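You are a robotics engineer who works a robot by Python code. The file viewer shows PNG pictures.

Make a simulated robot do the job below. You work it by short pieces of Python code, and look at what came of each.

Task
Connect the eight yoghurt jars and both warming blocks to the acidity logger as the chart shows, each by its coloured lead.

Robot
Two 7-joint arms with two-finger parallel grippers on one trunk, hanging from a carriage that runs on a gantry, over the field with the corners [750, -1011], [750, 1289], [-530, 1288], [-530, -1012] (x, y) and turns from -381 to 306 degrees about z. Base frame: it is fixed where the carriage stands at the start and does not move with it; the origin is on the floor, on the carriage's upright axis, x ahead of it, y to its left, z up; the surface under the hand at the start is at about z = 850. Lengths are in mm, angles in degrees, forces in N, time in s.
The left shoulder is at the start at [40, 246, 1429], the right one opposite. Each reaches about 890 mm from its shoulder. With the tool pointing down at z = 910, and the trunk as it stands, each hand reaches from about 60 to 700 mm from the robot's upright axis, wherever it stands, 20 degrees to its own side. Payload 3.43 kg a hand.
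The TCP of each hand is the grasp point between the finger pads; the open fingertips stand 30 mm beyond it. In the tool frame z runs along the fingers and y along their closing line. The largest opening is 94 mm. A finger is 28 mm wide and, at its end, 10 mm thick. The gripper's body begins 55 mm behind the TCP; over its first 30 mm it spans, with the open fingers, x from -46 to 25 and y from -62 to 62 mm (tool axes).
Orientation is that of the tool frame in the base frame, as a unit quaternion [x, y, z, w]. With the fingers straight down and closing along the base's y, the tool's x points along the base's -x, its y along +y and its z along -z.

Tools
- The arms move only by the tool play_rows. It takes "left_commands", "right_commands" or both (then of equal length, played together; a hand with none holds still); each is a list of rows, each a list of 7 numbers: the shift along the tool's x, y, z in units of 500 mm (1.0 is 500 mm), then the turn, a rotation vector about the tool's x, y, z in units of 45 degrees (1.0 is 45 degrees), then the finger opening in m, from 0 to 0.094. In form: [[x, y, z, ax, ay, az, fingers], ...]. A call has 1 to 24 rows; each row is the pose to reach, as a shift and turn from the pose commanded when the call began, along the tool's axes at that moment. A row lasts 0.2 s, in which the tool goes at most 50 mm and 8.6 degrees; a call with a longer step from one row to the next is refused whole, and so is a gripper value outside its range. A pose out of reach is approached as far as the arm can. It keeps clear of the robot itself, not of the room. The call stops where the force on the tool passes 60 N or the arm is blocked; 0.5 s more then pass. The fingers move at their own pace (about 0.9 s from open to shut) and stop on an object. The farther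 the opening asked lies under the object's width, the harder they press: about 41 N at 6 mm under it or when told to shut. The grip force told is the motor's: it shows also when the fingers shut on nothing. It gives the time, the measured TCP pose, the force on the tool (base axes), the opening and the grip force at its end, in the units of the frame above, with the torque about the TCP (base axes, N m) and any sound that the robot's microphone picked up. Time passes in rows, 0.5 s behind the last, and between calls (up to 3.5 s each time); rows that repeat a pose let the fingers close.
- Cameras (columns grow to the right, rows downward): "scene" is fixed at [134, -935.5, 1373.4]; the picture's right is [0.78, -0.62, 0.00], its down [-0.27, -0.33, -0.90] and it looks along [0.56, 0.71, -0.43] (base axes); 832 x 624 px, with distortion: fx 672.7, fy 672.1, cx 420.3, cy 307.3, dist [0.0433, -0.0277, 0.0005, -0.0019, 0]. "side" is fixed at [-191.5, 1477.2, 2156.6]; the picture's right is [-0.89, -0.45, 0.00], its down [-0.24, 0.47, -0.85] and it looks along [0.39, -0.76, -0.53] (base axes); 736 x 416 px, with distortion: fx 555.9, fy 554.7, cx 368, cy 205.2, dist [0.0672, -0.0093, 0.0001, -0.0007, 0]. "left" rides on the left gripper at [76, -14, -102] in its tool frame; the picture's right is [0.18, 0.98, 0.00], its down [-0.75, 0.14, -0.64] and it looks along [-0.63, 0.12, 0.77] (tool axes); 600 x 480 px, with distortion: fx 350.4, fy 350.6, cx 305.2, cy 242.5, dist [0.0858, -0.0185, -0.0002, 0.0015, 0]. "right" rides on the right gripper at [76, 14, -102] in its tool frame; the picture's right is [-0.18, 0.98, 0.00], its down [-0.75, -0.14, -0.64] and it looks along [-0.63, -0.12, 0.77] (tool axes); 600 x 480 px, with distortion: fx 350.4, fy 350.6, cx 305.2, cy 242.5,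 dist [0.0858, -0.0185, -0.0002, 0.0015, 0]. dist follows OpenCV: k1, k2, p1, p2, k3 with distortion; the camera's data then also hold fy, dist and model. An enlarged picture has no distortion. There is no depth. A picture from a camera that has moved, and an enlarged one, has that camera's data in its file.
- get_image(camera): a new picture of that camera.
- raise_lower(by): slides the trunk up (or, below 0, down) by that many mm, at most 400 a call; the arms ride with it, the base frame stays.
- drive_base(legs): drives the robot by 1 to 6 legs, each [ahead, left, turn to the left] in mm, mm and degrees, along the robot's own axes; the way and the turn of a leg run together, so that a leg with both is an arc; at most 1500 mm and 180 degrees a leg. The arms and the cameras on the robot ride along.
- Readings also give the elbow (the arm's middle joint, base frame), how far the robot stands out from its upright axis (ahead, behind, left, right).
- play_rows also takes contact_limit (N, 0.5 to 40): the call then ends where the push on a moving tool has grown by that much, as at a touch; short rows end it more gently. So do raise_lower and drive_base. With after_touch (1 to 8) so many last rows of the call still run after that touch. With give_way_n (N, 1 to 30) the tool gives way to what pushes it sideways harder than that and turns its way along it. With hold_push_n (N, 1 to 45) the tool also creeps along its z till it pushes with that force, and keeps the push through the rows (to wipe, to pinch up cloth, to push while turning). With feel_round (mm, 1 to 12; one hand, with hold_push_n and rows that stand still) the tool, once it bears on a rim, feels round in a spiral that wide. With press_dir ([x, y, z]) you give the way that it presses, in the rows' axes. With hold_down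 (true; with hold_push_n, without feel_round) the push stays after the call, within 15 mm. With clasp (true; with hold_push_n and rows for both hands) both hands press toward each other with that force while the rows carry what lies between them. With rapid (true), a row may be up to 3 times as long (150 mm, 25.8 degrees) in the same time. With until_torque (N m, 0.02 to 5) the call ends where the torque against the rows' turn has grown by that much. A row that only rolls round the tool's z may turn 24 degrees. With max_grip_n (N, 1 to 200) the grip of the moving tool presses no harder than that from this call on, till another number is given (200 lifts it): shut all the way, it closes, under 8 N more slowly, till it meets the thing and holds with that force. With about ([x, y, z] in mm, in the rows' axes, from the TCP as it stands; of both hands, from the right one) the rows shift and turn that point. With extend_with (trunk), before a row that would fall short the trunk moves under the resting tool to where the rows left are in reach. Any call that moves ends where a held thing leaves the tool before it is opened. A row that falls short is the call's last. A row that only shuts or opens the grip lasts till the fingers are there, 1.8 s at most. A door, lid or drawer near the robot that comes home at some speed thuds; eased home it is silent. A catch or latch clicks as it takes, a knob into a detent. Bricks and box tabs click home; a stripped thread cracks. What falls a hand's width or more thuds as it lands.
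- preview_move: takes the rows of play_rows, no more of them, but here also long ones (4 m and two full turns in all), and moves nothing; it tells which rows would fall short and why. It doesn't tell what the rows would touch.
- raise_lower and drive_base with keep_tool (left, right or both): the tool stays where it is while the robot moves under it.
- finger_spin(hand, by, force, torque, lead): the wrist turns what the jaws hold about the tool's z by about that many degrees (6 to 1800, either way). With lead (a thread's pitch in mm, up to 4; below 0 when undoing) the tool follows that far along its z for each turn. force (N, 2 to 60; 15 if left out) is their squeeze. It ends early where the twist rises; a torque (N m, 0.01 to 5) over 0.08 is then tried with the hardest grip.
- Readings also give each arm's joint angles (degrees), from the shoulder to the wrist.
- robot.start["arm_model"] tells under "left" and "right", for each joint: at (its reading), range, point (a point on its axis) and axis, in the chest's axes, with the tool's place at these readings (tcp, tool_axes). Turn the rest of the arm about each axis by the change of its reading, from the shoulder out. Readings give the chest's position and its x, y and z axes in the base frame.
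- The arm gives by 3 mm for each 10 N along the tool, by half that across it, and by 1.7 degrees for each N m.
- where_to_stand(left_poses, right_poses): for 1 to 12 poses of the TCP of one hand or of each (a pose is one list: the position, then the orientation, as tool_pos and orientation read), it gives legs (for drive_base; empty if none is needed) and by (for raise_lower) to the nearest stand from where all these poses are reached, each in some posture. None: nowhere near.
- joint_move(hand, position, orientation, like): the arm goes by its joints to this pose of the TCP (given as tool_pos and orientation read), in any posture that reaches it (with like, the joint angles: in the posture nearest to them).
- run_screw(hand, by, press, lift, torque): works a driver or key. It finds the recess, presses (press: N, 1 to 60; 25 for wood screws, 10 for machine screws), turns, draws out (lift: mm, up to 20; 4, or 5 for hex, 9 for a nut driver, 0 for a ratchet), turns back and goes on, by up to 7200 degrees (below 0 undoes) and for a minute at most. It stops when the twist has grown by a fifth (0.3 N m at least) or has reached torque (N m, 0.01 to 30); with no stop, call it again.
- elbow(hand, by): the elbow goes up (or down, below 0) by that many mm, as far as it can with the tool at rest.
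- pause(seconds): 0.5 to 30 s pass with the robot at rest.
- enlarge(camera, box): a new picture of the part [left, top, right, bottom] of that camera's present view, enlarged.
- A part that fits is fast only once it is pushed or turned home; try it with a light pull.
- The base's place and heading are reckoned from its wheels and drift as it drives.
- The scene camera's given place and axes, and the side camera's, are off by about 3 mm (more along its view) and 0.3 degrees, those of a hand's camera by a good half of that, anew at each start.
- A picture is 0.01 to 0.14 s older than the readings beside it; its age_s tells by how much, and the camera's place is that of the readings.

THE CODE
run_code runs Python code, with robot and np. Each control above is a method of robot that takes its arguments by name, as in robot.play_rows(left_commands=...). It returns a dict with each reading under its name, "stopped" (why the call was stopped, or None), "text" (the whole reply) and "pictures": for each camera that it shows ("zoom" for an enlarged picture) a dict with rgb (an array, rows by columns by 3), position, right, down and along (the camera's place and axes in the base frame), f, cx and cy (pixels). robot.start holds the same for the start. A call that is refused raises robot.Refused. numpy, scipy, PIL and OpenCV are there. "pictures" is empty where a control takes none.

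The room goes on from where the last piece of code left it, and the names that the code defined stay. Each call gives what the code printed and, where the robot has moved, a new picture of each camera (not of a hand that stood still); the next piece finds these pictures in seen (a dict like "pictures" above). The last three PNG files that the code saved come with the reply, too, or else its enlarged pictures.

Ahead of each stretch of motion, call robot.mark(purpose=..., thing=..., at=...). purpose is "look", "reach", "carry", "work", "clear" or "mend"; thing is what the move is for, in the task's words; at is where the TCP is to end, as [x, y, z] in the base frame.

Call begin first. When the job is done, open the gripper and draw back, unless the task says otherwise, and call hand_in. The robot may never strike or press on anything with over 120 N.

Request:
begin()

```text
The code runs in /workdir/runs/start0.
time_s: 0.0
left_tool_pos: [666.7, 8.7, 1270.6]
left_orientation: [0.0, 1.0, -0.001, 0.0]
left_force: [-0.2, -0.8, 0.9]
left_wrist_torque: [-0.02, 0.03, 0.0]
left_width: 94.0
left_grasp_force: 0.1
left_joint angles: [68.1, -19.5, -6.7, 44.9, -2.2, -114.3, 22.6]
left_elbow: [346.5, 128.0, 1339.2]
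right_tool_pos: [399.1, -373.2, 1235.1]
right_orientation: [0.0, 1.0, 0.0, 0.001]
right_force: [0.0, -0.3, 0.2]
right_wrist_torque: [0.02, 0.0, -0.01]
right_width: 93.9
right_grasp_force: 0.0
right_joint angles: [-26.7, 127.3, 21.1, 122.0, -62.7, 21.8, 143.0]
right_elbow: [166.0, -508.2, 1604.9]
trunk travel left (down, up): [-582.0, 199.0]
robot x, y, heading: [0.4, 0.1, 0.1]
stands out: [717.0, 94.0, 319.0, 594.0]
chest position: [-0.5, -0.8, 1428.3]
chest axes: [[1.0, 0.0, 0.0], [0.0, 1.0, 0.0], [0.0, 0.0, 1.0]]
at 0 s; pictures: scene, right, left, side
```

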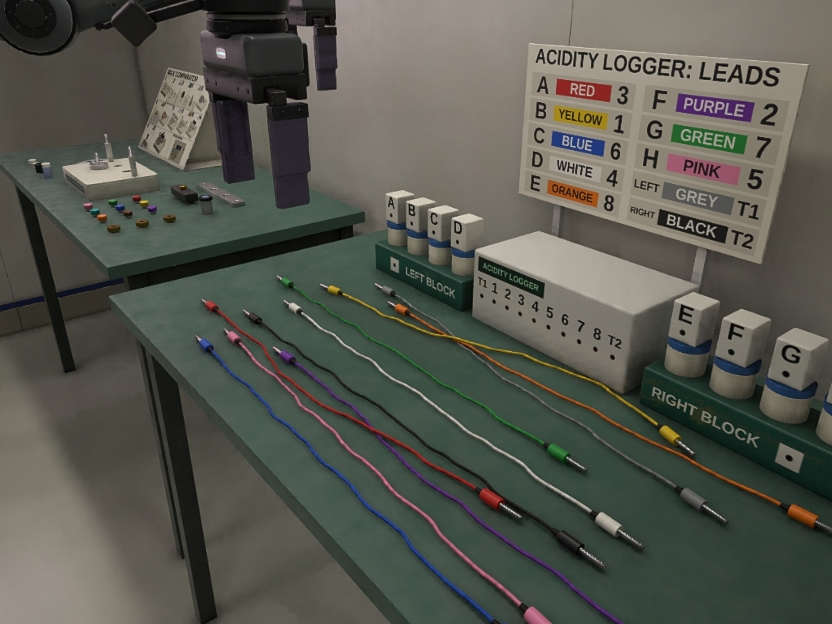

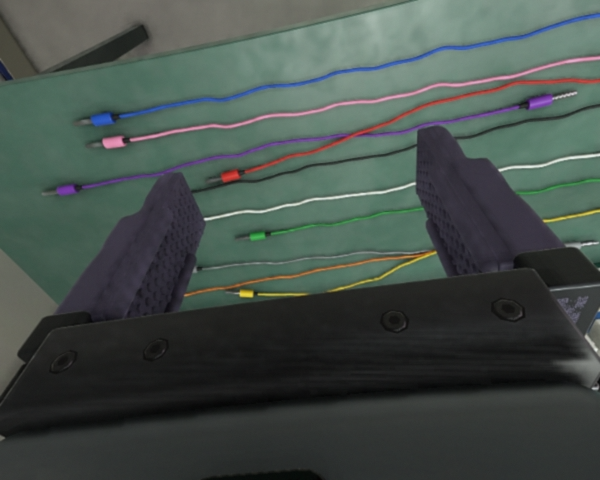

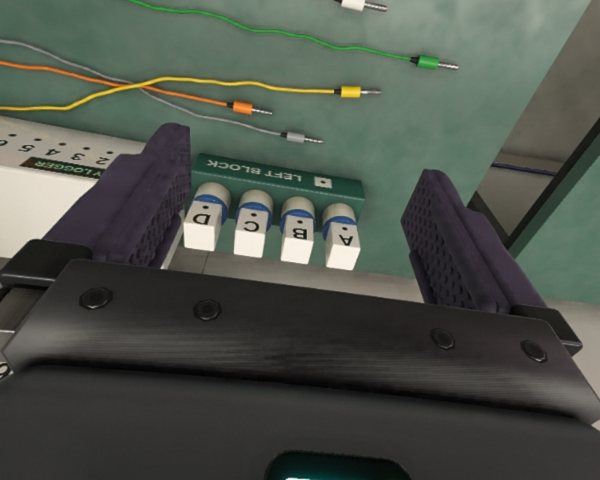

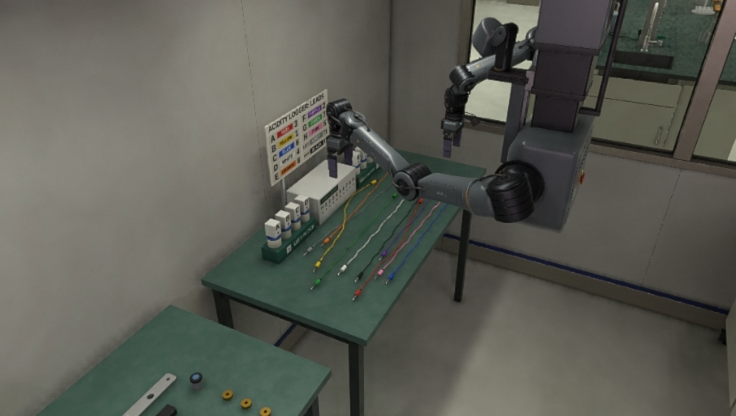

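```python
import numpy as np, cv2, json
from PIL import Image
print(robot.start.keys())
for k,v in robot.start['pictures'].items():
    print(k,{a:(b if a!='rgb' else b.shape) for a,b in v.items()})
print(json.dumps(robot.start['arm_model'],default=lambda o:np.array(o).tolist()))
r=robot.enlarge(camera='scene',box=[500,30,832,279])
Image.fromarray(r['pictures']['zoom']['rgb']).save('z1.png')
print({a:(b if a!='rgb' else b.shape) for a,b in r['pictures']['zoom'].items()})
r=robot.enlarge(camera='scene',box=[360,170,660,395])
Image.fromarray(r['pictures']['zoom']['rgb']).save('z2.png')
r=robot.enlarge(camera='scene',box=[572,280,832,475])
Image.fromarray(r['pictures']['zoom']['rgb']).save('z3.png')
```

```text
dict_keys(['stopped', 'text', 'time_s', 'left_tool_pos', 'left_orientation', 'left_force', 'left_wrist_torque', 'left_width', 'left_grasp_force', 'left_joint angles', 'left_elbow', 'right_tool_pos', 'right_orientation', 'right_force', 'right_wrist_torque', 'right_width', 'right_grasp_force', 'right_joint angles', 'right_elbow', 'trunk travel left (down, up)', 'robot x, y, heading', 'stands out', 'chest position', 'chest axes', 'pictures', 'arm_model'])
scene {'position': array([ 134. , -935.5, 1373.4]), 'right': array([ 0.7831, -0.6219,  0.    ]), 'down': array([-0.2657, -0.3346, -0.9041]), 'along': array([ 0.5623,  0.708 , -0.4273]), 'f': 672.7, 'cx': 420.3, 'cy': 307.3, 'fy': 672.1, 'dist': array([ 0.0433, -0.0277,  0.0005, -0.0019,  0.    ]), 'model': 'radial', 'age_s': 0.027, 'rgb': (624, 832, 3)}
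right {'position': array([ 322.9, -356.2, 1338.7]), 'right': array([ 1.841e-01,  9.829e-01, -6.000e-04]), 'down': array([ 0.7543, -0.1408,  0.6413]), 'along': array([ 0.6303, -0.1184, -0.7673]), 'f': 350.4, 'cx': 305.2, 'cy': 242.5, 'fy': 350.6, 'dist': array([ 0.0858, -0.0185, -0.0002,  0.0015,  0.    ]), 'model': 'radial', 'age_s': 0.027, 'rgb': (480, 600, 3)}
left {'position': array([ 590.5,   -5.7, 1373.1]), 'right': array([-1.850e-01,  9.827e-01,  2.000e-04]), 'down': array([0.7531, 0.1417, 0.6425]), 'along': array([ 0.6314,  0.119 , -0.7663]), 'f': 350.4, 'cx': 305.2, 'cy': 242.5, 'fy': 350.6, 'dist': array([ 0.0858, -0.0185, -0.0002,  0.0015,  0.    ]), 'model': 'radial', 'age_s': 0.043, 'rgb': (480, 600, 3)}
side {'position': array([-191.5, 1477.2, 2156.6]), 'right': array([-0.8909, -0.4541,  0.    ]), 'down': array([-0.2395,  0.4698, -0.8496]), 'along': array([ 0.3859, -0.757 , -0.5274]), 'f': 555.9, 'cx': 368.0, 'cy': 205.2, 'fy': 554.7, 'dist': array([ 0.0672, -0.0093,  0.0001, -0.0007,  0.    ]), 'model': 'radial', 'age_s': 0.048, 'rgb': (416, 736, 3)}
{"left": {"at": [68.12, -19.53, -6.69, 44.94, -2.17, -114.34, 22.55], "range": [[-66.0, 170.0], [-23.0, 147.0], [-147.0, 147.0], [2.0, 144.0], [-84.0, 84.0], [-115.0, 115.0], [-172.0, 172.0]], "point": [[40.0, 173.2, 0.0], [40.0, 246.2, 0.0], [128.9, 212.2, -35.7], [346.8, 129.5, -89.7], [600.7, 35.6, -1.4], [666.4, 8.3, 30.9], [666.5, 8.3, -24.1]], "axis": [[0.0, -1.0, 0.0], [0.3727, 0.0, 0.928], [-0.8746, 0.3343, 0.3512], [-0.3515, -0.9361, 0.0157], [-0.3814, 0.1584, 0.9108], [-0.3836, -0.9235, 0.0], [-0.0008, 0.0004, 1.0]], "slides": [false, false, false, false, false, false, false], "tcp": [666.6, 8.3, -159.1], "tool_axes": [[-1.0, 0.0, -0.0008], [0.0, 1.0, -0.0004], [0.0008, -0.0004, -1.0]]}, "right": {"at":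 [-26.74, 127.28, 21.1, 122.02, -62.68, 21.82, 142.99], "range": [[-66.0, 170.0], [-23.0, 147.0], [-147.0, 147.0], [2.0, 144.0], [-84.0, 84.0], [-115.0, 115.0], [-172.0, 172.0]], "point": [[40.0, -173.2, 0.0], [40.0, -246.2, 0.0], [67.7, -327.1, 55.0], [162.4, -508.9, 178.2], [375.6, -354.7, 69.2], [398.8, -372.2, -3.3], [398.8, -372.1, -58.3]], "axis": [[0.0, -1.0, 0.0], [-0.8931, 0.0, 0.4499], [0.2725, -0.7957, 0.5409], [0.0126, 0.5651, 0.8249], [0.7412, -0.559, 0.3716], [0.6021, 0.7984, 0.0002], [0.0001, 0.0002, -1.0]], "slides": [false, false, false, false, false, false, false], "tcp": [398.8, -372.1, -193.3], "tool_axes": [[-1.0, 0.0001, -0.0001], [0.0001, 1.0, 0.0002], [0.0001, 0.0002, -1.0]]}}
{'position': array([ 134. , -935.5, 1373.4]), 'right': array([ 0.7831, -0.6219,  0.    ]), 'down': array([-0.2657, -0.3346, -0.9041]), 'along': array([ 0.5623,  0.708 , -0.4273]), 'f': 1702.6, 'cx': -201.2, 'cy': 698.4, 'age_s': 0.027, 'rgb': (627, 832, 3)}
at 0 s; pictures: z1.png, z2.png, z3.png
```

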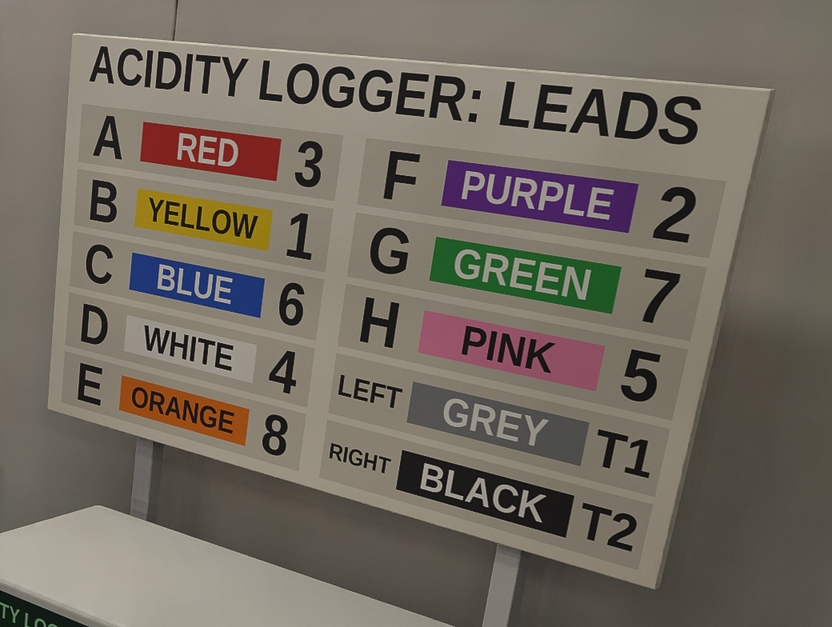

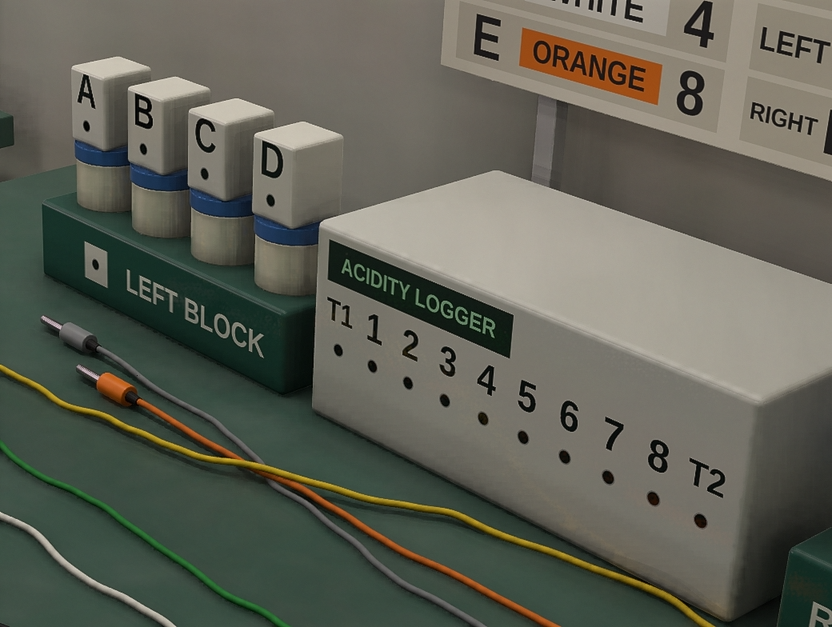

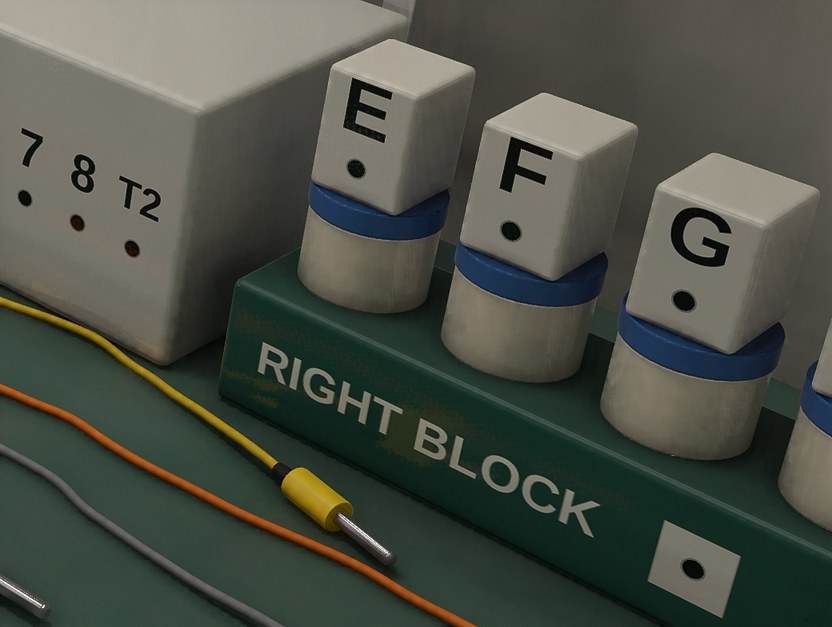

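```python
def zoom(cam,box,name=None):
    r=robot.enlarge(camera=cam,box=list(box))
    p=r['pictures']['zoom']
    if name: Image.fromarray(p['rgb']).save(name)
    return p
Z={}
Z['s1']=zoom('scene',[170,250,450,460],'z1.png')
Z['s2']=zoom('scene',[440,400,740,624],'z2.png')
Z['d1']=zoom('side',[240,130,480,320],'z3.png')
```

```text
at 0 s; pictures: z1.png, z2.png, z3.png
```

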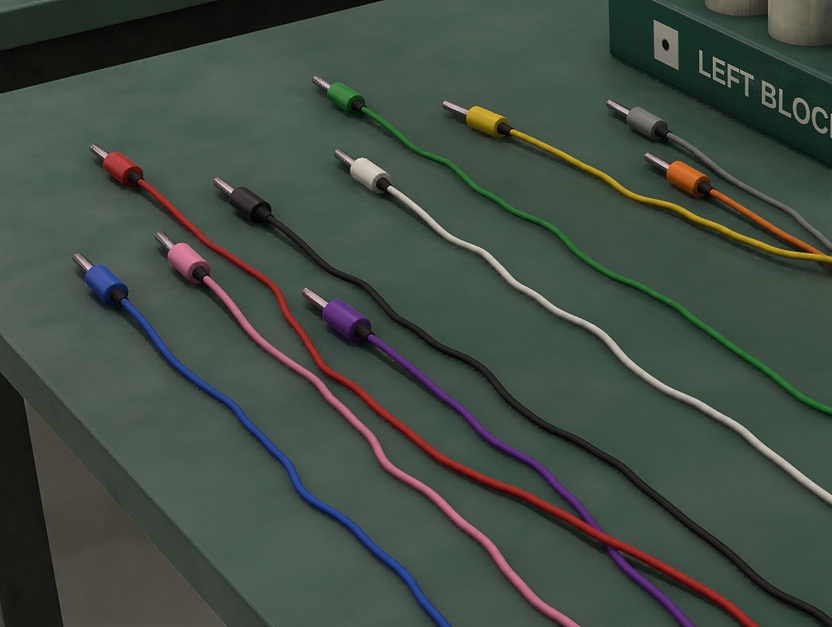

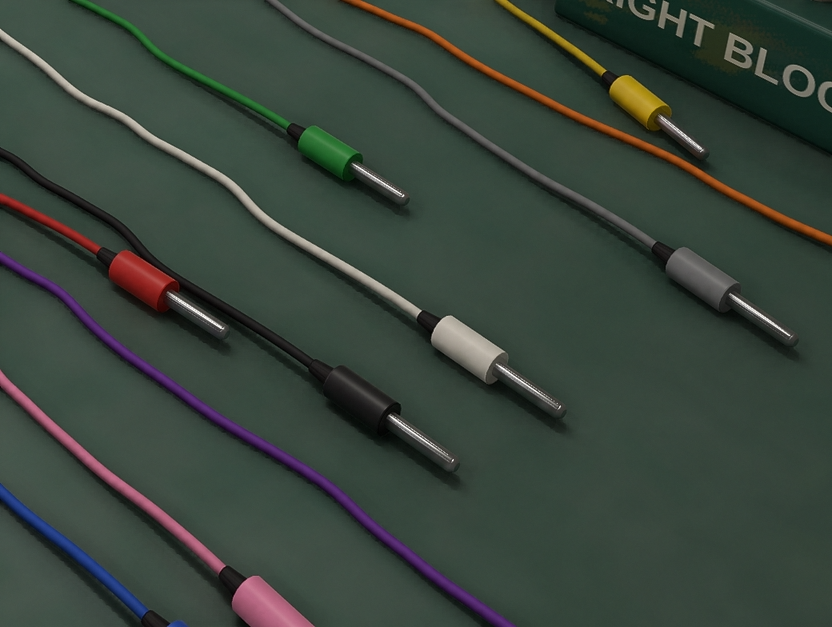

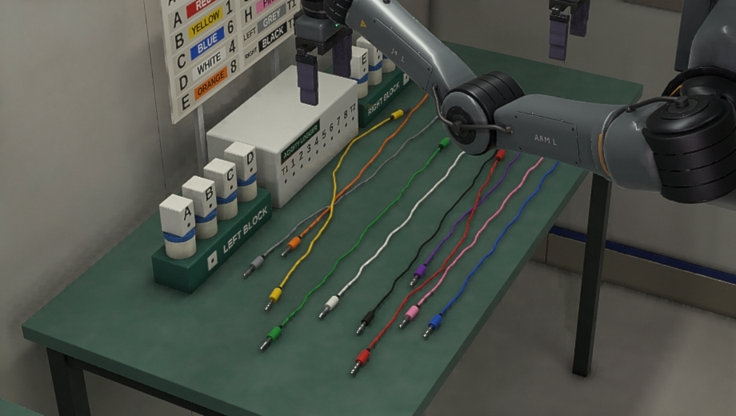

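```python
Z['l1']=zoom('left',[170,0,480,280],'z1.png')
Z['r1']=zoom('right',[20,70,320,310],'z2.png')
Z['r2']=zoom('right',[300,0,600,300],'z3.png')
```

```text
at 0 s; pictures: z1.png, z2.png, z3.png
```

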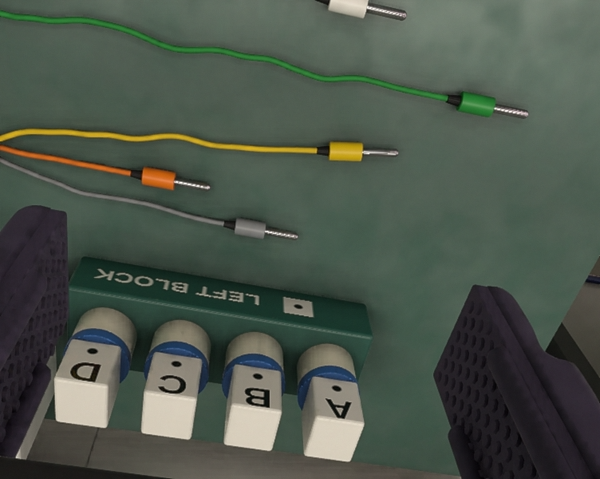

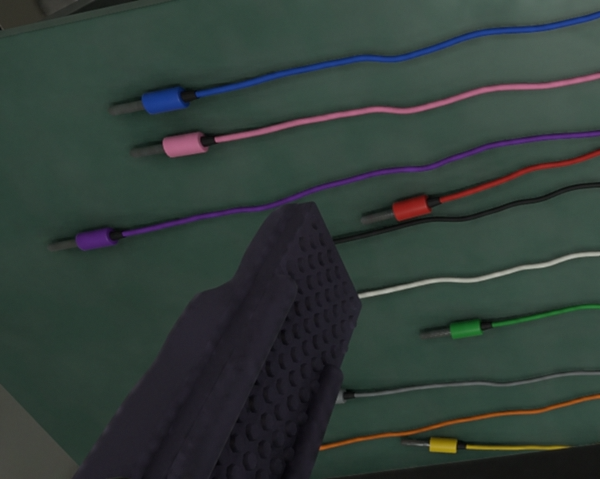

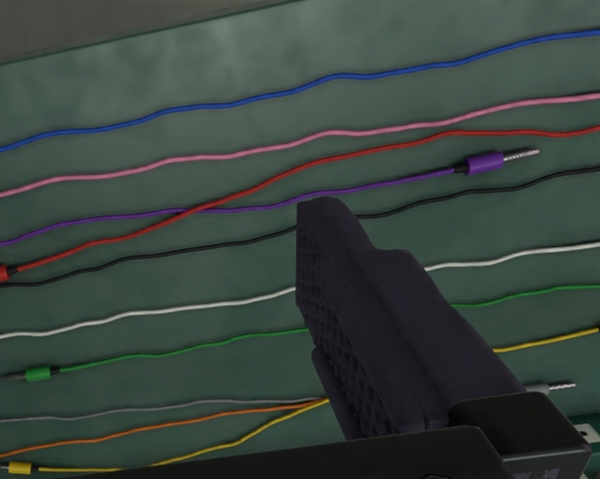

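```python
from scipy.spatial.transform import Rotation as Rot
from scipy.optimize import least_squares
np.set_printoptions(precision=1,suppress=True,linewidth=150)
def camR(p):
    R=np.array([p['right'],p['down'],p['along']],float).T
    U,S,Vt=np.linalg.svd(R); return U@Vt
def ray(p,u,v):
    fx=p['f'];fy=p.get('fy',fx)
    if 'dist' in p and p['dist'] is not None:
        K=np.array([[fx,0,p['cx']],[0,fy,p['cy']],[0,0,1.]])
        xy=cv2.undistortPointsIter(np.array([[[u,v]]],float),K,np.array(p['dist'],float),None,None,(3,50,1e-9))[0,0]
    else: xy=np.array([(u-p['cx'])/fx,(v-p['cy'])/fy])
    d=camR(p)@np.array([xy[0],xy[1],1.]); return np.array(p['position'],float),d/np.linalg.norm(d)
def proj(p,X):
    X=np.atleast_2d(np.array(X,float))
    c=(X-np.array(p['position']))@camR(p)
    fx=p['f'];fy=p.get('fy',fx)
    x=c[:,0]/c[:,2];y=c[:,1]/c[:,2]
    if 'dist' in p and p['dist'] is not None:
        k1,k2,p1,p2,k3=p['dist'];r2=x*x+y*y;s=1+k1*r2+k2*r2**2+k3*r2**3
        x,y=x*s+2*p1*x*y+p2*(r2+2*x*x),y*s+p1*(r2+2*y*y)+2*p2*x*y
    o=np.stack([x*fx+p['cx'],y*fy+p['cy']],1)
    return o[0] if len(o)==1 else o
def onplane(p,u,v,val,axis=2):
    o,d=ray(p,u,v); return o+d*(val-o[axis])/d[axis]
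def tri(*obs):
    A=np.zeros((3,3));b=np.zeros(3);rs=[]
    for p,u,v in obs:
        o,d=ray(p,u,v);M=np.eye(3)-np.outer(d,d);A+=M;b+=M@o;rs.append((o,M))
    X=np.linalg.solve(A,b)
    return X,[round(float(np.linalg.norm(M@(X-o))),1) for o,M in rs]
Z['s3']=zoom('scene',[360,170,660,395])
Z['s4']=zoom('scene',[572,280,832,475])
print('green L',tri((Z['s1'],346,98),(Z['l1'],477,104),(Z['d1'],274,333)))
print('yellow L',tri((Z['s1'],487,122),(Z['l1'],346,152),(Z['d1'],275,294)))
print('grey L',tri((Z['s1'],645,123),(Z['l1'],250,228),(Z['d1'],257,262)))
print('orange L',tri((Z['s1'],687,179),(Z['l1'],158,178),(Z['d1'],294,243)))
print('purple L',tri((Z['s1'],346,321),(Z['r2'],485,162),(Z['d1'],420,271)))
print('red R',tri((Z['s2'],143,280),(Z['r1'],411,208)))
print('green R',tri((Z['s2'],330,152),(Z['r1'],465,329)))
print('yellow R',tri((Z['s2'],640,102),(Z['r1'],444,445)))
print('A',tri((Z['s3'],86.5,126),(Z['l1'],336,388)))
print('B',tri((Z['s3'],143.5,149),(Z['l1'],258,376)))
print('C',tri((Z['s3'],205,173.5),(Z['l1'],176,364)))
print('D',tri((Z['s3'],271,200),(Z['l1'],92.5,351)))
print('LB',tri((Z['s3'],96,264.5),(Z['l1'],298.5,306.5)))
Z['l2']=zoom('left',[0,110,130,214],'z1.png')
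Z['d2']=zoom('side',[305,150,385,210],'z2.png')
Z['s5']=zoom('scene',[470,260,630,380],'z3.png')
```

```text
green L (array([681.2, 171.3, 859.1]), [3.1, 3.4, 2.4])
yellow L (array([733.8,  82.2, 858.8]), [3.3, 3.7, 3.2])
grey L (array([810.9,  17.4, 858.9]), [2.9, 3.4, 3.1])
orange L (array([782.8, -64.2, 857.8]), [2.4, 3.3, 3.1])
purple L (array([538.9, -92.2, 859.4]), [3.1, 3.0, 1.9])
red R (array([ 566.9, -519.9,  854. ]), [0.5, 0.5])
green R (array([ 689.8, -511.4,  854. ]), [0.4, 0.4])
yellow R (array([ 833.9, -574. ,  851.6]), [0.5, 0.5])
A (array([888.6, 108.3, 967.6]), [0.6, 0.6])
B (array([888.9,  42.6, 967.1]), [0.8, 0.8])
C (array([888.9, -24.4, 967.4]), [0.6, 0.6])
D (array([888.9, -90.6, 967.3]), [0.8, 0.8])
LB (array([871. ,  76.1, 875.6]), [0.9, 0.9])
at 0 s; pictures: z1.png, z2.png, z3.png
```

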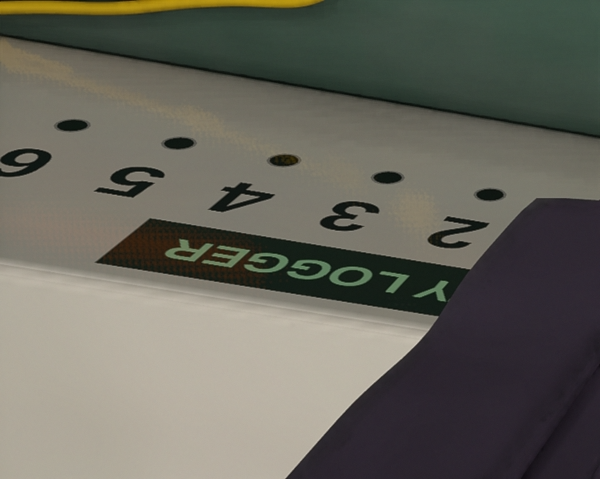

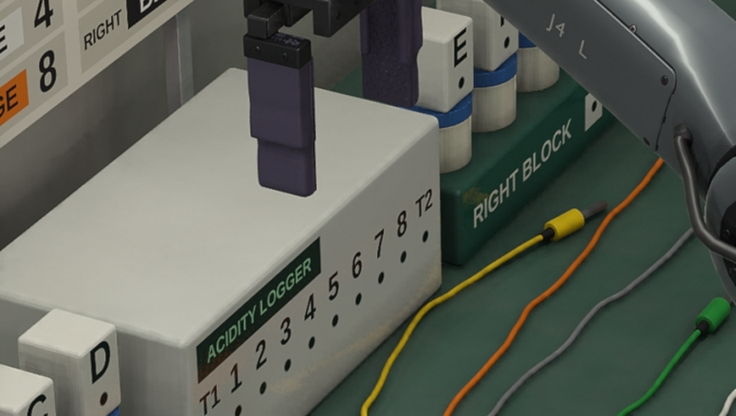

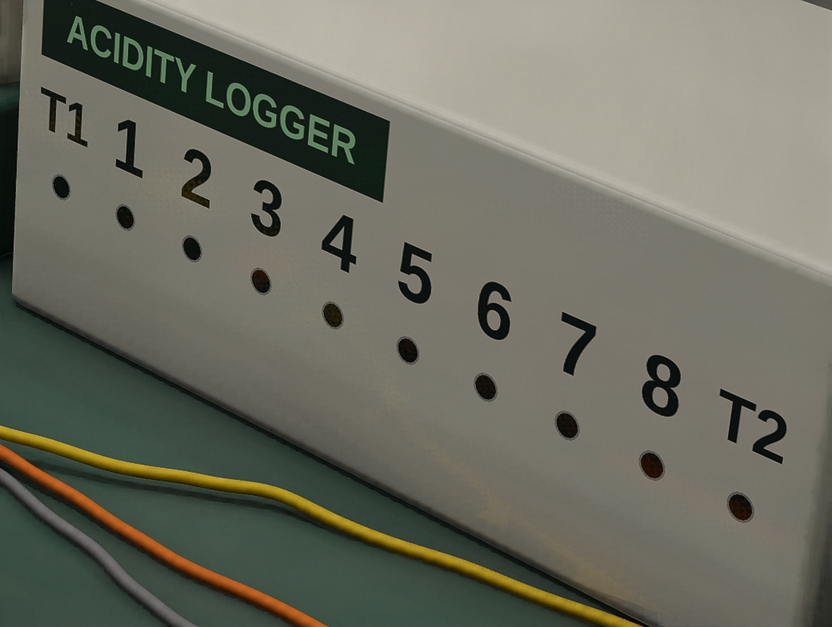

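```python
names=['T1','1','2','3','4','5','6','7','8','T2']
s5=[(61.5,186.5),(125.5,217),(192,248.5),(261,281),(333,315),(408,350),(485.5,386.5),(567,425),(652,465),(740.5,507)]
l2={'2':(490,194.5),'3':(387.5,177.5),'4':(284.5,160.5),'5':(179,143.5),'6':(72.5,125.5)}
for n,uv in zip(names,s5):
    if n in l2: print(n,tri((Z['s5'],*uv),(Z['l2'],*l2[n])))
for n,uv in zip(names,s5): print(n,onplane(Z['s5'],*uv,870,0))
for n,uv in {'E':(356,168.5),'F':(511,230.5),'G':(684,301)}.items(): print(n,onplane(Z['s4'],*uv,889,0))
print('RB',onplane(Z['s4'],693,569,871,0))
# plug dims
for nm,pts in {'white':[(420,315),(436,327),(497,366),(563,413)],'grey':[(654,247),(671,260),(730,294),(795,342)],'black':[(312,364),(329,379),(391,416),(456,467)]}.items():
    P=[onplane(Z['s2'],*q,857) for q in pts];print(nm,P,[np.linalg.norm(P[i+1]-P[i]) for i in range(3)])
for q in [(446,97),(461,101),(494,107),(528,114)]: print(onplane(Z['l1'],*q,857))
for q in [(479,93),(475,115),(510,107),(509,115)]: print(onplane(Z['l1'],*q,857))
# table corners
print(onplane(robot.start['pictures']['scene'],110,295,850),onplane(robot.start['pictures']['scene'],405,620,850))
print(onplane(Z['d1'],22,328,850),onplane(Z['d1'],642,85,850))
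Z['s6']=zoom('scene',[560,480,700,585],'z1.png')
Z['l3']=zoom('left',[400,30,480,94],'z2.png')
Z['d3']=zoom('side',[330,130,460,204],'z3.png')
```

```text
2 (array([ 870.4, -237.3,  897.7]), [0.7, 0.7])
3 (array([ 870.3, -267.5,  897.7]), [0.7, 0.7])
4 (array([ 870.3, -297.6,  897.5]), [0.8, 0.8])
5 (array([ 870.4, -327.8,  897.6]), [0.7, 0.7])
6 (array([ 870.2, -357.9,  897.6]), [0.8, 0.8])
T1 [ 870.  -178.2  898.9]
1 [ 870.  -208.3  898.8]
2 [ 870.  -238.4  898.7]
3 [ 870.  -268.4  898.6]
4 [ 870.  -298.6  898.6]
5 [ 870.  -328.8  898.7]
6 [ 870.  -358.7  898.6]
7 [ 870.  -388.9  898.6]
8 [ 870.  -419.1  898.5]
T2 [ 870.  -449.2  898.4]
E [ 889.  -535.1  967.1]
F [ 889.  -601.6  967.2]
G [ 889.  -668.   966.9]
RB [ 871.  -700.9  875.3]
white [array([ 634.9, -604.5,  857. ]), array([ 634.4, -612.6,  857. ]), array([ 635.6, -640.3,  857. ]), array([ 634.9, -670.1,  857. ])] [np.float64(8.150448117160524), np.float64(27.699980827972958), np.float64(29.797172858323144)]
grey [array([ 742.2, -638.8,  857. ]), array([ 740.6, -647.6,  857. ]), array([ 741. , -673.6,  857. ]), array([ 736.1, -703.8,  857. ])] [np.float64(8.982532863486101), np.float64(25.95019742432441), np.float64(30.628443662534224)]
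black [array([ 581.5, -596. ,  857. ]), array([ 580.6, -605.2,  857. ]), array([ 584.2, -631.7,  857. ]), array([ 583.2, -661.8,  857. ])] [np.float64(9.25178876641059), np.float64(26.77037117787282), np.float64(30.064406601552)]
[681.6 150.5 857. ]
[682.1 162.8 857. ]
[681.4 189.4 857. ]
[681.2 217.4 857. ]
[674.3 174.1 857. ]
[689.5 177.3 857. ]
[679.1 201.5 857. ]
[684.6 203.3 857. ]
[401.1 336.  850. ] [ 395.8 -583.7  850. ]
[1070.7  339.2  850. ] [ 400.1 -970.5  850. ]
at 0 s; pictures: z1.png, z2.png, z3.png
```

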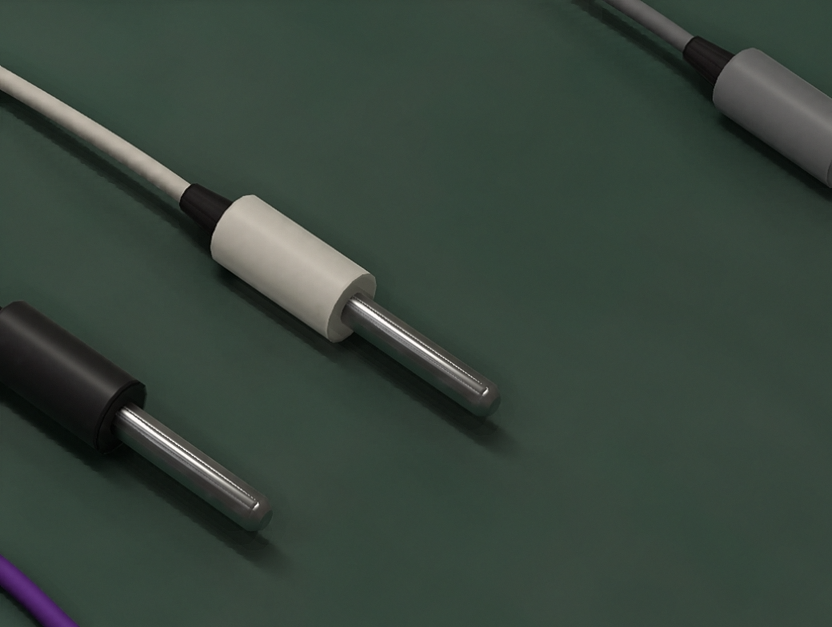

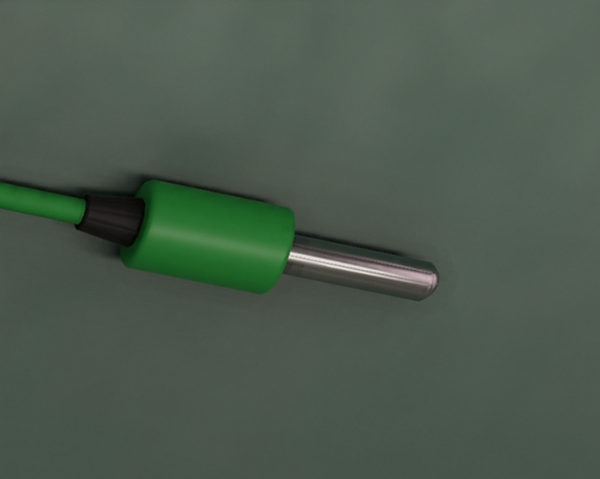

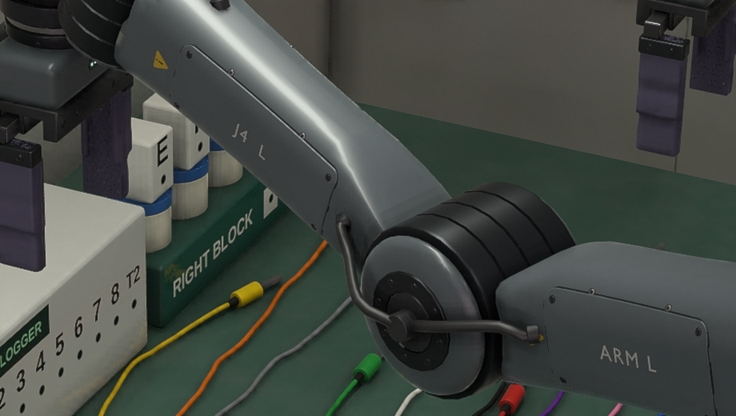

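```python
Z['g1']=zoom('scene',[130,0,420,218],'z1.png')
Z['g2']=zoom('side',[270,85,450,187],'z2.png')
Z['g3']=zoom('side',[380,0,620,170],'z3.png')
S0=robot.start
def Tof(r,h): return np.array(r[h+'_tool_pos'],float),Rot.from_quat(r[h+'_orientation']).as_matrix()
p,R=Tof(S0,'right')
im=Z['g1']['rgb'].copy()
def drawbox(im,pic,p,R,xr,yr,zr,col):
    C=np.array([[x,y,z] for x in xr for y in yr for z in zr],float)
    uv=proj(pic,p+C@R.T)
    for i in range(8):
        for j in range(i):
            if bin(i^j).count('1')==1: cv2.line(im,tuple(np.round(uv[i]).astype(int)),tuple(np.round(uv[j]).astype(int)),col,1)
im=np.clip(im.astype(float)*1.8,0,255).astype(np.uint8)
drawbox(im,Z['g1'],p,R,(-46,25),(-62,62),(-85,-55),(255,0,0))
drawbox(im,Z['g1'],p,R,(-14,14),(-57,-47),(0,30),(0,255,0))
drawbox(im,Z['g1'],p,R,(-14,14),(47,57),(0,30),(0,255,0))
Image.fromarray(im).save('z1.png')
# logger/jar dims
print('logger top front corners',onplane(Z['s3'],320,222,870,0),onplane(Z['s3'],756,406,870,0),onplane(Z['s3'],733,620,870,0))
print('F head',[onplane(Z['s4'],*q,889,0) for q in [(486,121),(580,159),(461,243),(556,280)]])
print('block',[onplane(Z['s4'],*q,871,0) for q in [(236,281),(220,397)]])
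```

```text
logger top front corners [ 870.  -157.6  976.7] [ 870.  -471.2  972.5] [ 870.  -476.4  852.1]
F head [array([ 889. , -583.2, 1007.1]), array([ 889. , -620.6, 1005.8]), array([ 889. , -583.6,  953.8]), array([ 889. , -622.3,  954.7])]
block [array([ 871. , -501.1,  905.2]), array([ 871. , -502.5,  847.5])]
at 0 s; pictures: z2.png, z3.png, z1.png
```

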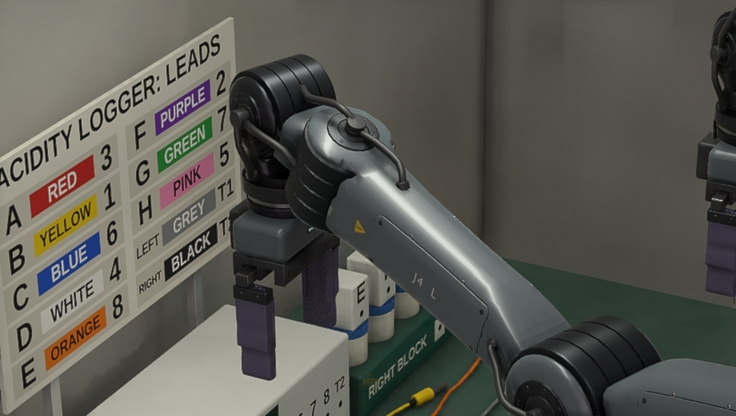

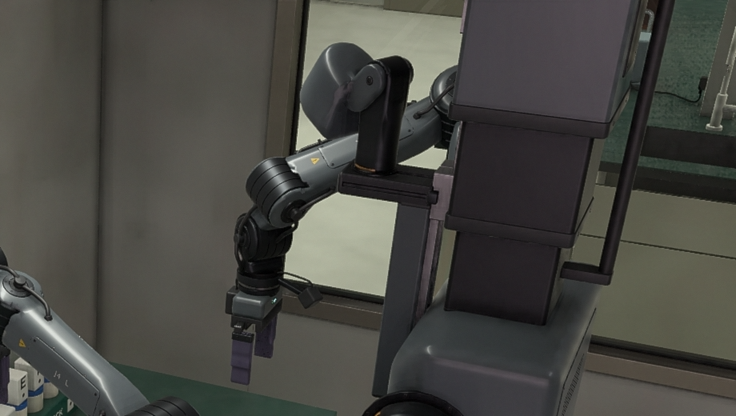

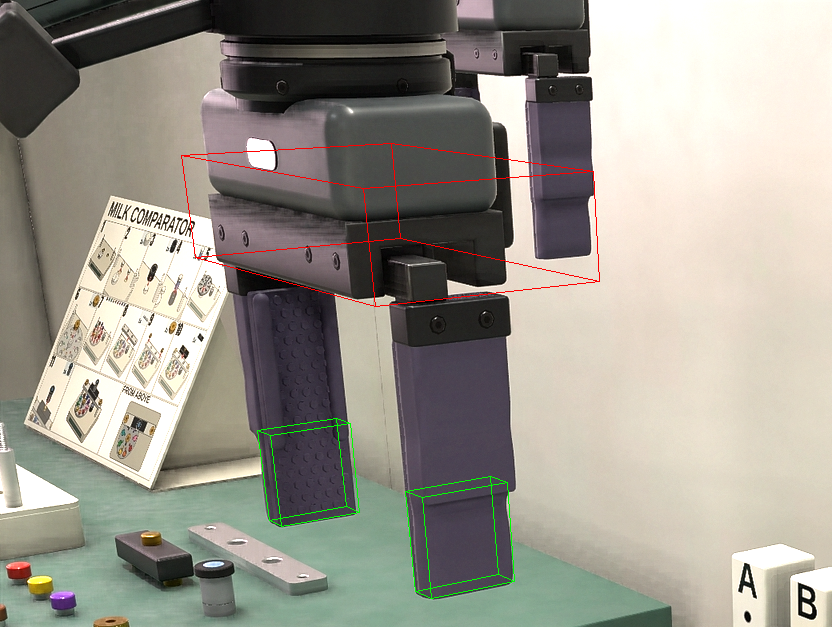

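```python
AM=robot.start['arm_model']
def fk(h,q,full=False):
    m=AM[h];R=np.eye(3);t=np.zeros(3);pts=[];axs=[]
    for i in range(7):
        a=np.array(m['axis'][i],float);a/=np.linalg.norm(a);p=np.array(m['point'][i],float)
        pts.append(R@p+t);axs.append(R@a)
        Ri=Rot.from_rotvec(a*np.radians(q[i]-m['at'][i])).as_matrix()
        t=t+R@(p-Ri@p);R=R@Ri
    P=R@np.array(m['tcp'])+t;RR=R@np.array(m['tool_axes'],float).T
    return (P,RR,np.array(pts),np.array(axs)) if full else (P,RR)
def ik(h,P,R,q0,w=0.02,qref=None,it=80):
    rg=np.array(AM[h]['range'],float);q=np.clip(np.array(q0,float),rg[:,0]+1,rg[:,1]-1)
    mid=rg.mean(1);half=(rg[:,1]-rg[:,0])/2
    for k in range(it):
        p,r,pts,axs=fk(h,q,True)
        e=np.r_[(P-p)/300,Rot.from_matrix(R@r.T).as_rotvec()]
        J=np.vstack([np.cross(axs,p-pts).T/300,axs.T])
        Ji=J.T@np.linalg.inv(J@J.T+1e-4*np.eye(6))
        g=-((q-mid)/half)**5*w*10 if k<it-10 else np.zeros(7)
        dq=Ji@e+(np.eye(7)-Ji@J)@g
        n=np.abs(dq).max()
        if n>0.3:dq*=0.3/n
        q=np.clip(q+np.degrees(dq),rg[:,0],rg[:,1])
    p,r=fk(h,q)
    err=np.linalg.norm(P-p)+np.degrees(Rot.from_matrix(R@r.T).magnitude())*5
    return q,err,np.min(np.minimum(q-rg[:,0],rg[:,1]-q))
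R0=np.diag([-1.,1,-1])
def Rt(yaw,tilt,roll=0):
    # yaw: heading of the pin; tilt: fingers lean forward; roll: about pin axis
    return Rot.from_euler('z',yaw,degrees=True).as_matrix()@Rot.from_euler('x',roll,degrees=True).as_matrix()@Rot.from_euler('y',-tilt,degrees=True).as_matrix()@R0
print(Rt(0,15))
# plugs: rear of barrel and pin tip pixels
def plug(pic,rear,tip,z=857):
    a=onplane(pic,*rear,z);b=onplane(pic,*tip,z);d=b-a
    return a,b,np.degrees(np.arctan2(d[1],d[0])),np.linalg.norm(d)
L={'green':((358,105),(314,78)),'yellow':((502,128),(444,104)),'grey':((659,129),(608,103)),'orange':((702,187),(646,156)),'white':((381,183),(336,152)),'black':((260,212),(215,181)),'red':((133,176),(92,147)),'purple':((362,328),(305,291)),'pink':((199,272),(157,235)),'blue':((118,292),(75,256))}
for k,v in L.items(): print(k,'L',plug(Z['s1'],*v))
Rr={'green':((303,137),(407,201)),'yellow':((617,86),(707,156)),'grey':((671,260),(795,342)),'white':((436,327),(563,413)),'black':((329,379),(456,467)),'red':((113,263),(226,335))}
for k,v in Rr.items(): print(k,'R',plug(Z['s2'],*v))
for k,v in {'blue':((184,97),(112,109)),'pink':((204,141),(133,152)),'purple':((112,236),(50,246)),'red':((429,204),(362,219)),'green':((482,326),(421,335)),'yellow':((459,445),(402,441))}.items(): print(k,'R hand',plug(Z['r1'],*v))
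print('orange R',onplane(S0['pictures']['scene'],802,516,857))
```

```text
[[-1.   0.   0.3]
 [ 0.   1.   0. ]
 [-0.3  0.  -1. ]]
green L (array([681.3, 153.4, 857. ]), array([680.4, 212. , 857. ]), np.float64(90.91896478801628), np.float64(58.584629100799056))
yellow L (array([734.6,  64.5, 857. ]), array([725.7, 120.3, 857. ]), np.float64(99.10723981824628), np.float64(56.4304302656823))
grey L (array([811.1,   1.8, 857. ]), array([809.7,  55.6, 857. ]), np.float64(91.52076408630496), np.float64(53.83355054164413))
orange L (array([781.3, -81.8, 857. ]), array([781. , -25.8, 857. ]), np.float64(90.30409888974133), np.float64(55.92817925212723))
white L (array([635.3,  41.1, 857. ]), array([635.4,  97.2, 857. ]), np.float64(89.87032007372243), np.float64(56.06266351980287))
black L (array([561.6,  50.3, 857. ]), array([559.3, 105. , 857. ]), np.float64(92.36580425978572), np.float64(54.712244843092115))
red L (array([523.9, 141.9, 857. ]), array([521.1, 197.4, 857. ]), np.float64(92.93091173485537), np.float64(55.538384351066604))
purple L (array([ 542.1, -105.8,  857. ]), array([537.6, -51.5, 857. ]), np.float64(94.71031396728294), np.float64(54.41556457176818))
pink L (array([502.5,   3.7, 857. ]), array([503. ,  59.7, 857. ]), np.float64(89.5298503228495), np.float64(55.970022333736146))
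blue L (array([459. ,   9.5, 857. ]), array([457. ,  63.8, 857. ]), np.float64(92.11021405250453), np.float64(54.32028157140147))
green R (array([ 684.8, -499.3,  857. ]), array([ 686. , -556.7,  857. ]), np.float64(-88.84650877503513), np.float64(57.440452181238264))
yellow R (array([ 828.4, -564.1,  857. ]), array([ 813.8, -619.1,  857. ]), np.float64(-104.89626469616096), np.float64(56.905137340469985))
grey R (array([ 740.6, -647.6,  857. ]), array([ 736.1, -703.8,  857. ]), np.float64(-94.61313727556188), np.float64(56.354477437010694))
white R (array([ 634.4, -612.6,  857. ]), array([ 634.9, -670.1,  857. ]), np.float64(-89.5400549200237), np.float64(57.46199972888174))
black R (array([ 580.6, -605.2,  857. ]), array([ 583.2, -661.8,  857. ]), np.float64(-87.39151815744579), np.float64(56.63463122806245))
red R (array([ 561.3, -507.5,  857. ]), array([ 567.3, -564.9,  857. ]), np.float64(-84.03438130240394), np.float64(57.69212067783987))
blue R hand (array([ 455.1, -645. ,  857. ]), array([ 453.7, -698.6,  857. ]), np.float64(-91.5416231709644), np.float64(53.52567828969717))
pink R hand (array([ 487. , -647.5,  857. ]), array([ 485.3, -702.2,  857. ]), np.float64(-91.78094891847633), np.float64(54.681353719662674))
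purple R hand (array([ 546.4, -758.1,  857. ]), array([ 545.7, -811.9,  857. ]), np.float64(-90.74022525965499), np.float64(53.82347039692973))
red R hand (array([ 565.1, -504.6,  857. ]), array([ 568.1, -559.4,  857. ]), np.float64(-86.90161928829725), np.float64(54.87092397704633))
green R hand (array([ 687.5, -495.2,  857. ]), array([ 687.5, -550.4,  857. ]), np.float64(-90.03801335296518), np.float64(55.15503331130298))
yellow R hand (array([ 831.7, -557. ,  857. ]), array([ 815.5, -611.4,  857. ]), np.float64(-106.56262929883034), np.float64(56.80256459572524))
orange R [ 808.7 -748.   857. ]
at 0 s; pictures: none, as the robot has not moved
```

```python
SOCK={n:np.array([870.3,-177.5-30.1*i,898.]) for i,n in enumerate(names)}
for i,n in enumerate('ABCD'): SOCK[n]=np.array([889,108.6-66.4*i,967.3])
for i,n in enumerate('EFGH'): SOCK[n]=np.array([889,-535-66.4*i,967.1])
SOCK['LB']=np.array([871,76,875.5]);SOCK['RB']=np.array([871,-701,875.4])
PL={'green':(681,158,91),'yellow':(734,69,99),'grey':(811,6,91),'orange':(781,-77,90),'white':(635,45,90),'black':(561,54,92),'red':(524,146,93),'purple':(542,-101,94),'pink':(502,8,90),'blue':(459,13,92)}
PR={'green':(686,-501,-89),'yellow':(829,-566,-105),'grey':(741,-651,-94),'orange':(809,-742,-90),'white':(635,-616,-90),'black':(581,-609,-88),'red':(563,-510,-85),'purple':(546,-762,-91),'pink':(487,-651,-92),'blue':(455,-649,-91)}
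JOB={'yellow':('B','1'),'orange':('8','E'),'grey':('LB','T1'),'green':('7','G'),'white':('D','4'),'black':('T2','RB'),'red':('A','3'),'purple':('2','F'),'pink':('5','H'),'blue':('C','6')}
TILT=15
def poses(h):
    o=[]
    for c in JOB:
        x,y,a=(PL if h=='left' else PR)[c];R=Rt(a,TILT);o.append((np.array([x,y,857.])-R[:,2]*22,R))
        s=SOCK[JOB[c][0 if h=='left' else 1]];R=Rt(0,TILT);o.append((s-[22,0,0]-R[:,2]*22,R))
    return o
rng=np.random.default_rng(0)
def families(h,P,R,n=25):
    rg=np.array(AM[h]['range'],float);out=[]
    for i in range(n):
        q,e,m=ik(h,P,R,rng.uniform(rg[:,0],rg[:,1]))
        if e<1 and not any(np.abs(q-o[0]).max()<15 for o in out): out.append((q,m))
    return out
ch=np.array([350,-313,1400.])
for h in ['left','right']:
    P=np.array([700,-100 if h=='left' else -520,900.])
    for q,m in families(h,P-ch,Rt(45 if h=='left' else -45,15)):
        print(h,q,m,fk(h,q,True)[2][3])
for h in ['left','right']:
    ps=[list(P)+list(Rot.from_matrix(R).as_quat()) for P,R in poses(h)]
    globals()['ps_'+h]=ps
sel=[1,2,3,4,5,11,12,13,14,15,17,18]
print(robot.where_to_stand(left_poses=[ps_left[i] for i in sel],right_poses=[ps_right[i] for i in sel])['text'])
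```

```text
left [  73.3   34.8 -118.8  111.7  -66.9  -39.2 -147.3] 17.09273077398646 [317.2 417.2 -98.7]
left [-12.4  19.3 -19.4 115.5 -19.7 -91.6  89. ] 23.355852919312582 [  -0.7  348.4 -322. ]
right [-11.8  18.4 -19.  115.1 -25.2 -92.1  93.7] 22.85382800495917 [   2.4 -343.5 -323.8]
right [-11.1  22.2 -25.9 115.7  -3.5 -91.8  79.6] 23.228985090330013 [   6.2 -361.6 -318.3]
right [ -5.   27.2 -41.1 114.3  38.  -92.7  52.6] 22.31915664389078 [  36.6 -383.  -311.5]
right [-10.9  13.3 -12.1 113.4 -49.3 -93.4 109.4] 21.591737102540435 [   7.4 -317.7 -331. ]
right [  73.9   33.4 -119.5  111.4  -67.   -38.7 -146. ] 17.002474756711067 [ 321.9 -410.   -97.4]
legs: [[375.0, -300.0, 0.0]]
by: 0.0
at 0 s; pictures: scene, side
```

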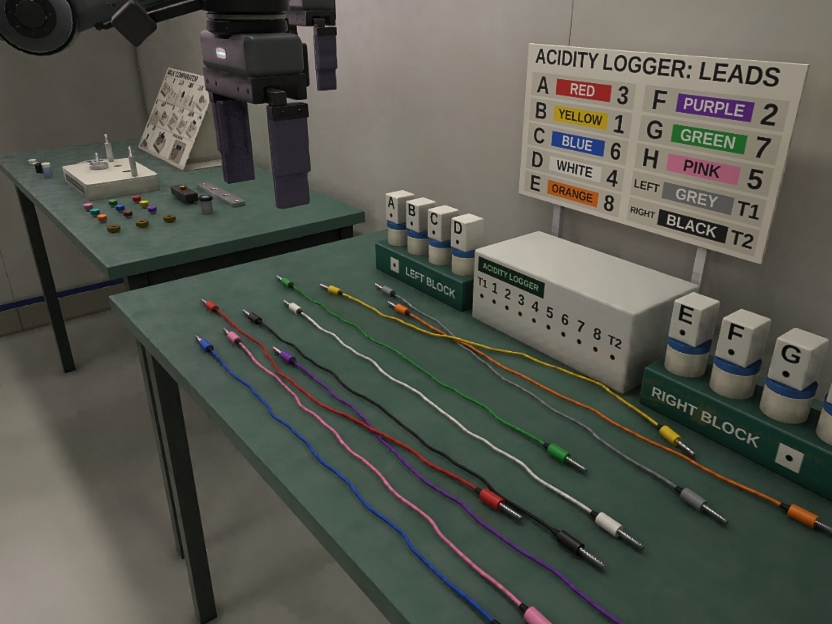

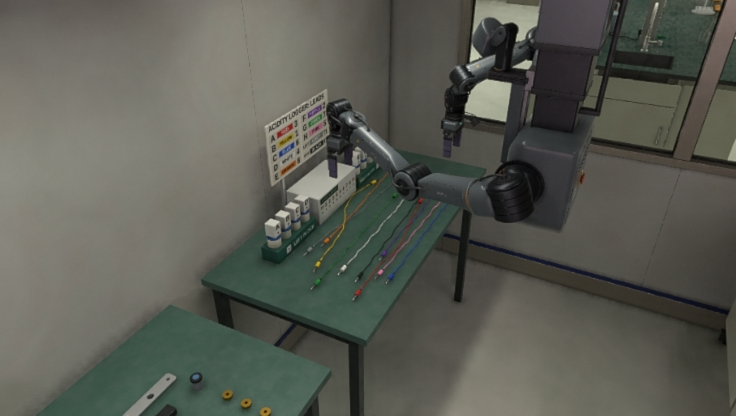

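```python
seeds={'down':[-5,20,-20,100,0,-90,80],'up':[-26.7,127.3,21.1,122,-62.7,21.8,143],'out':[73,34,-119,111,-67,-39,-146]}
for x in [250,300,350,400]:
  for z in [1330,1430,1500]:
    ch=np.array([x,-313,z],float);s=f'{x} {z} '
    for h in ['left','right']:
        for k in ['down']:
            res=[ik(h,P-ch,R,seeds[k],it=50) for P,R in poses(h)]
            s+=f' | {h} {k} bad {sum(r[1]>1 for r in res)} minmargin {min(r[2] for r in res):.0f} med {np.median([r[2] for r in res]):.0f}'
    print(s)
```

```text
250 1330  | left down bad 0 minmargin 2 med 13 | right down bad 0 minmargin 2 med 12
250 1430  | left down bad 1 minmargin 0 med 26 | right down bad 1 minmargin 0 med 24
250 1500  | left down bad 3 minmargin 0 med 33 | right down bad 4 minmargin 0 med 32
300 1330  | left down bad 0 minmargin 4 med 11 | right down bad 0 minmargin 2 med 10
300 1430  | left down bad 0 minmargin 5 med 24 | right down bad 0 minmargin 5 med 24
300 1500  | left down bad 1 minmargin 0 med 31 | right down bad 1 minmargin 0 med 32
350 1330  | left down bad 0 minmargin 1 med 8 | right down bad 0 minmargin 1 med 8
350 1430  | left down bad 0 minmargin 10 med 22 | right down bad 0 minmargin 10 med 21
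350 1500  | left down bad 0 minmargin 5 med 31 | right down bad 0 minmargin 5 med 30
400 1330  | left down bad 1 minmargin 0 med 8 | right down bad 1 minmargin 0 med 7
400 1430  | left down bad 0 minmargin 11 med 21 | right down bad 0 minmargin 8 med 21
400 1500  | left down bad 0 minmargin 11 med 28 | right down bad 0 minmargin 11 med 29
at 0 s; pictures: none, as the robot has not moved
```

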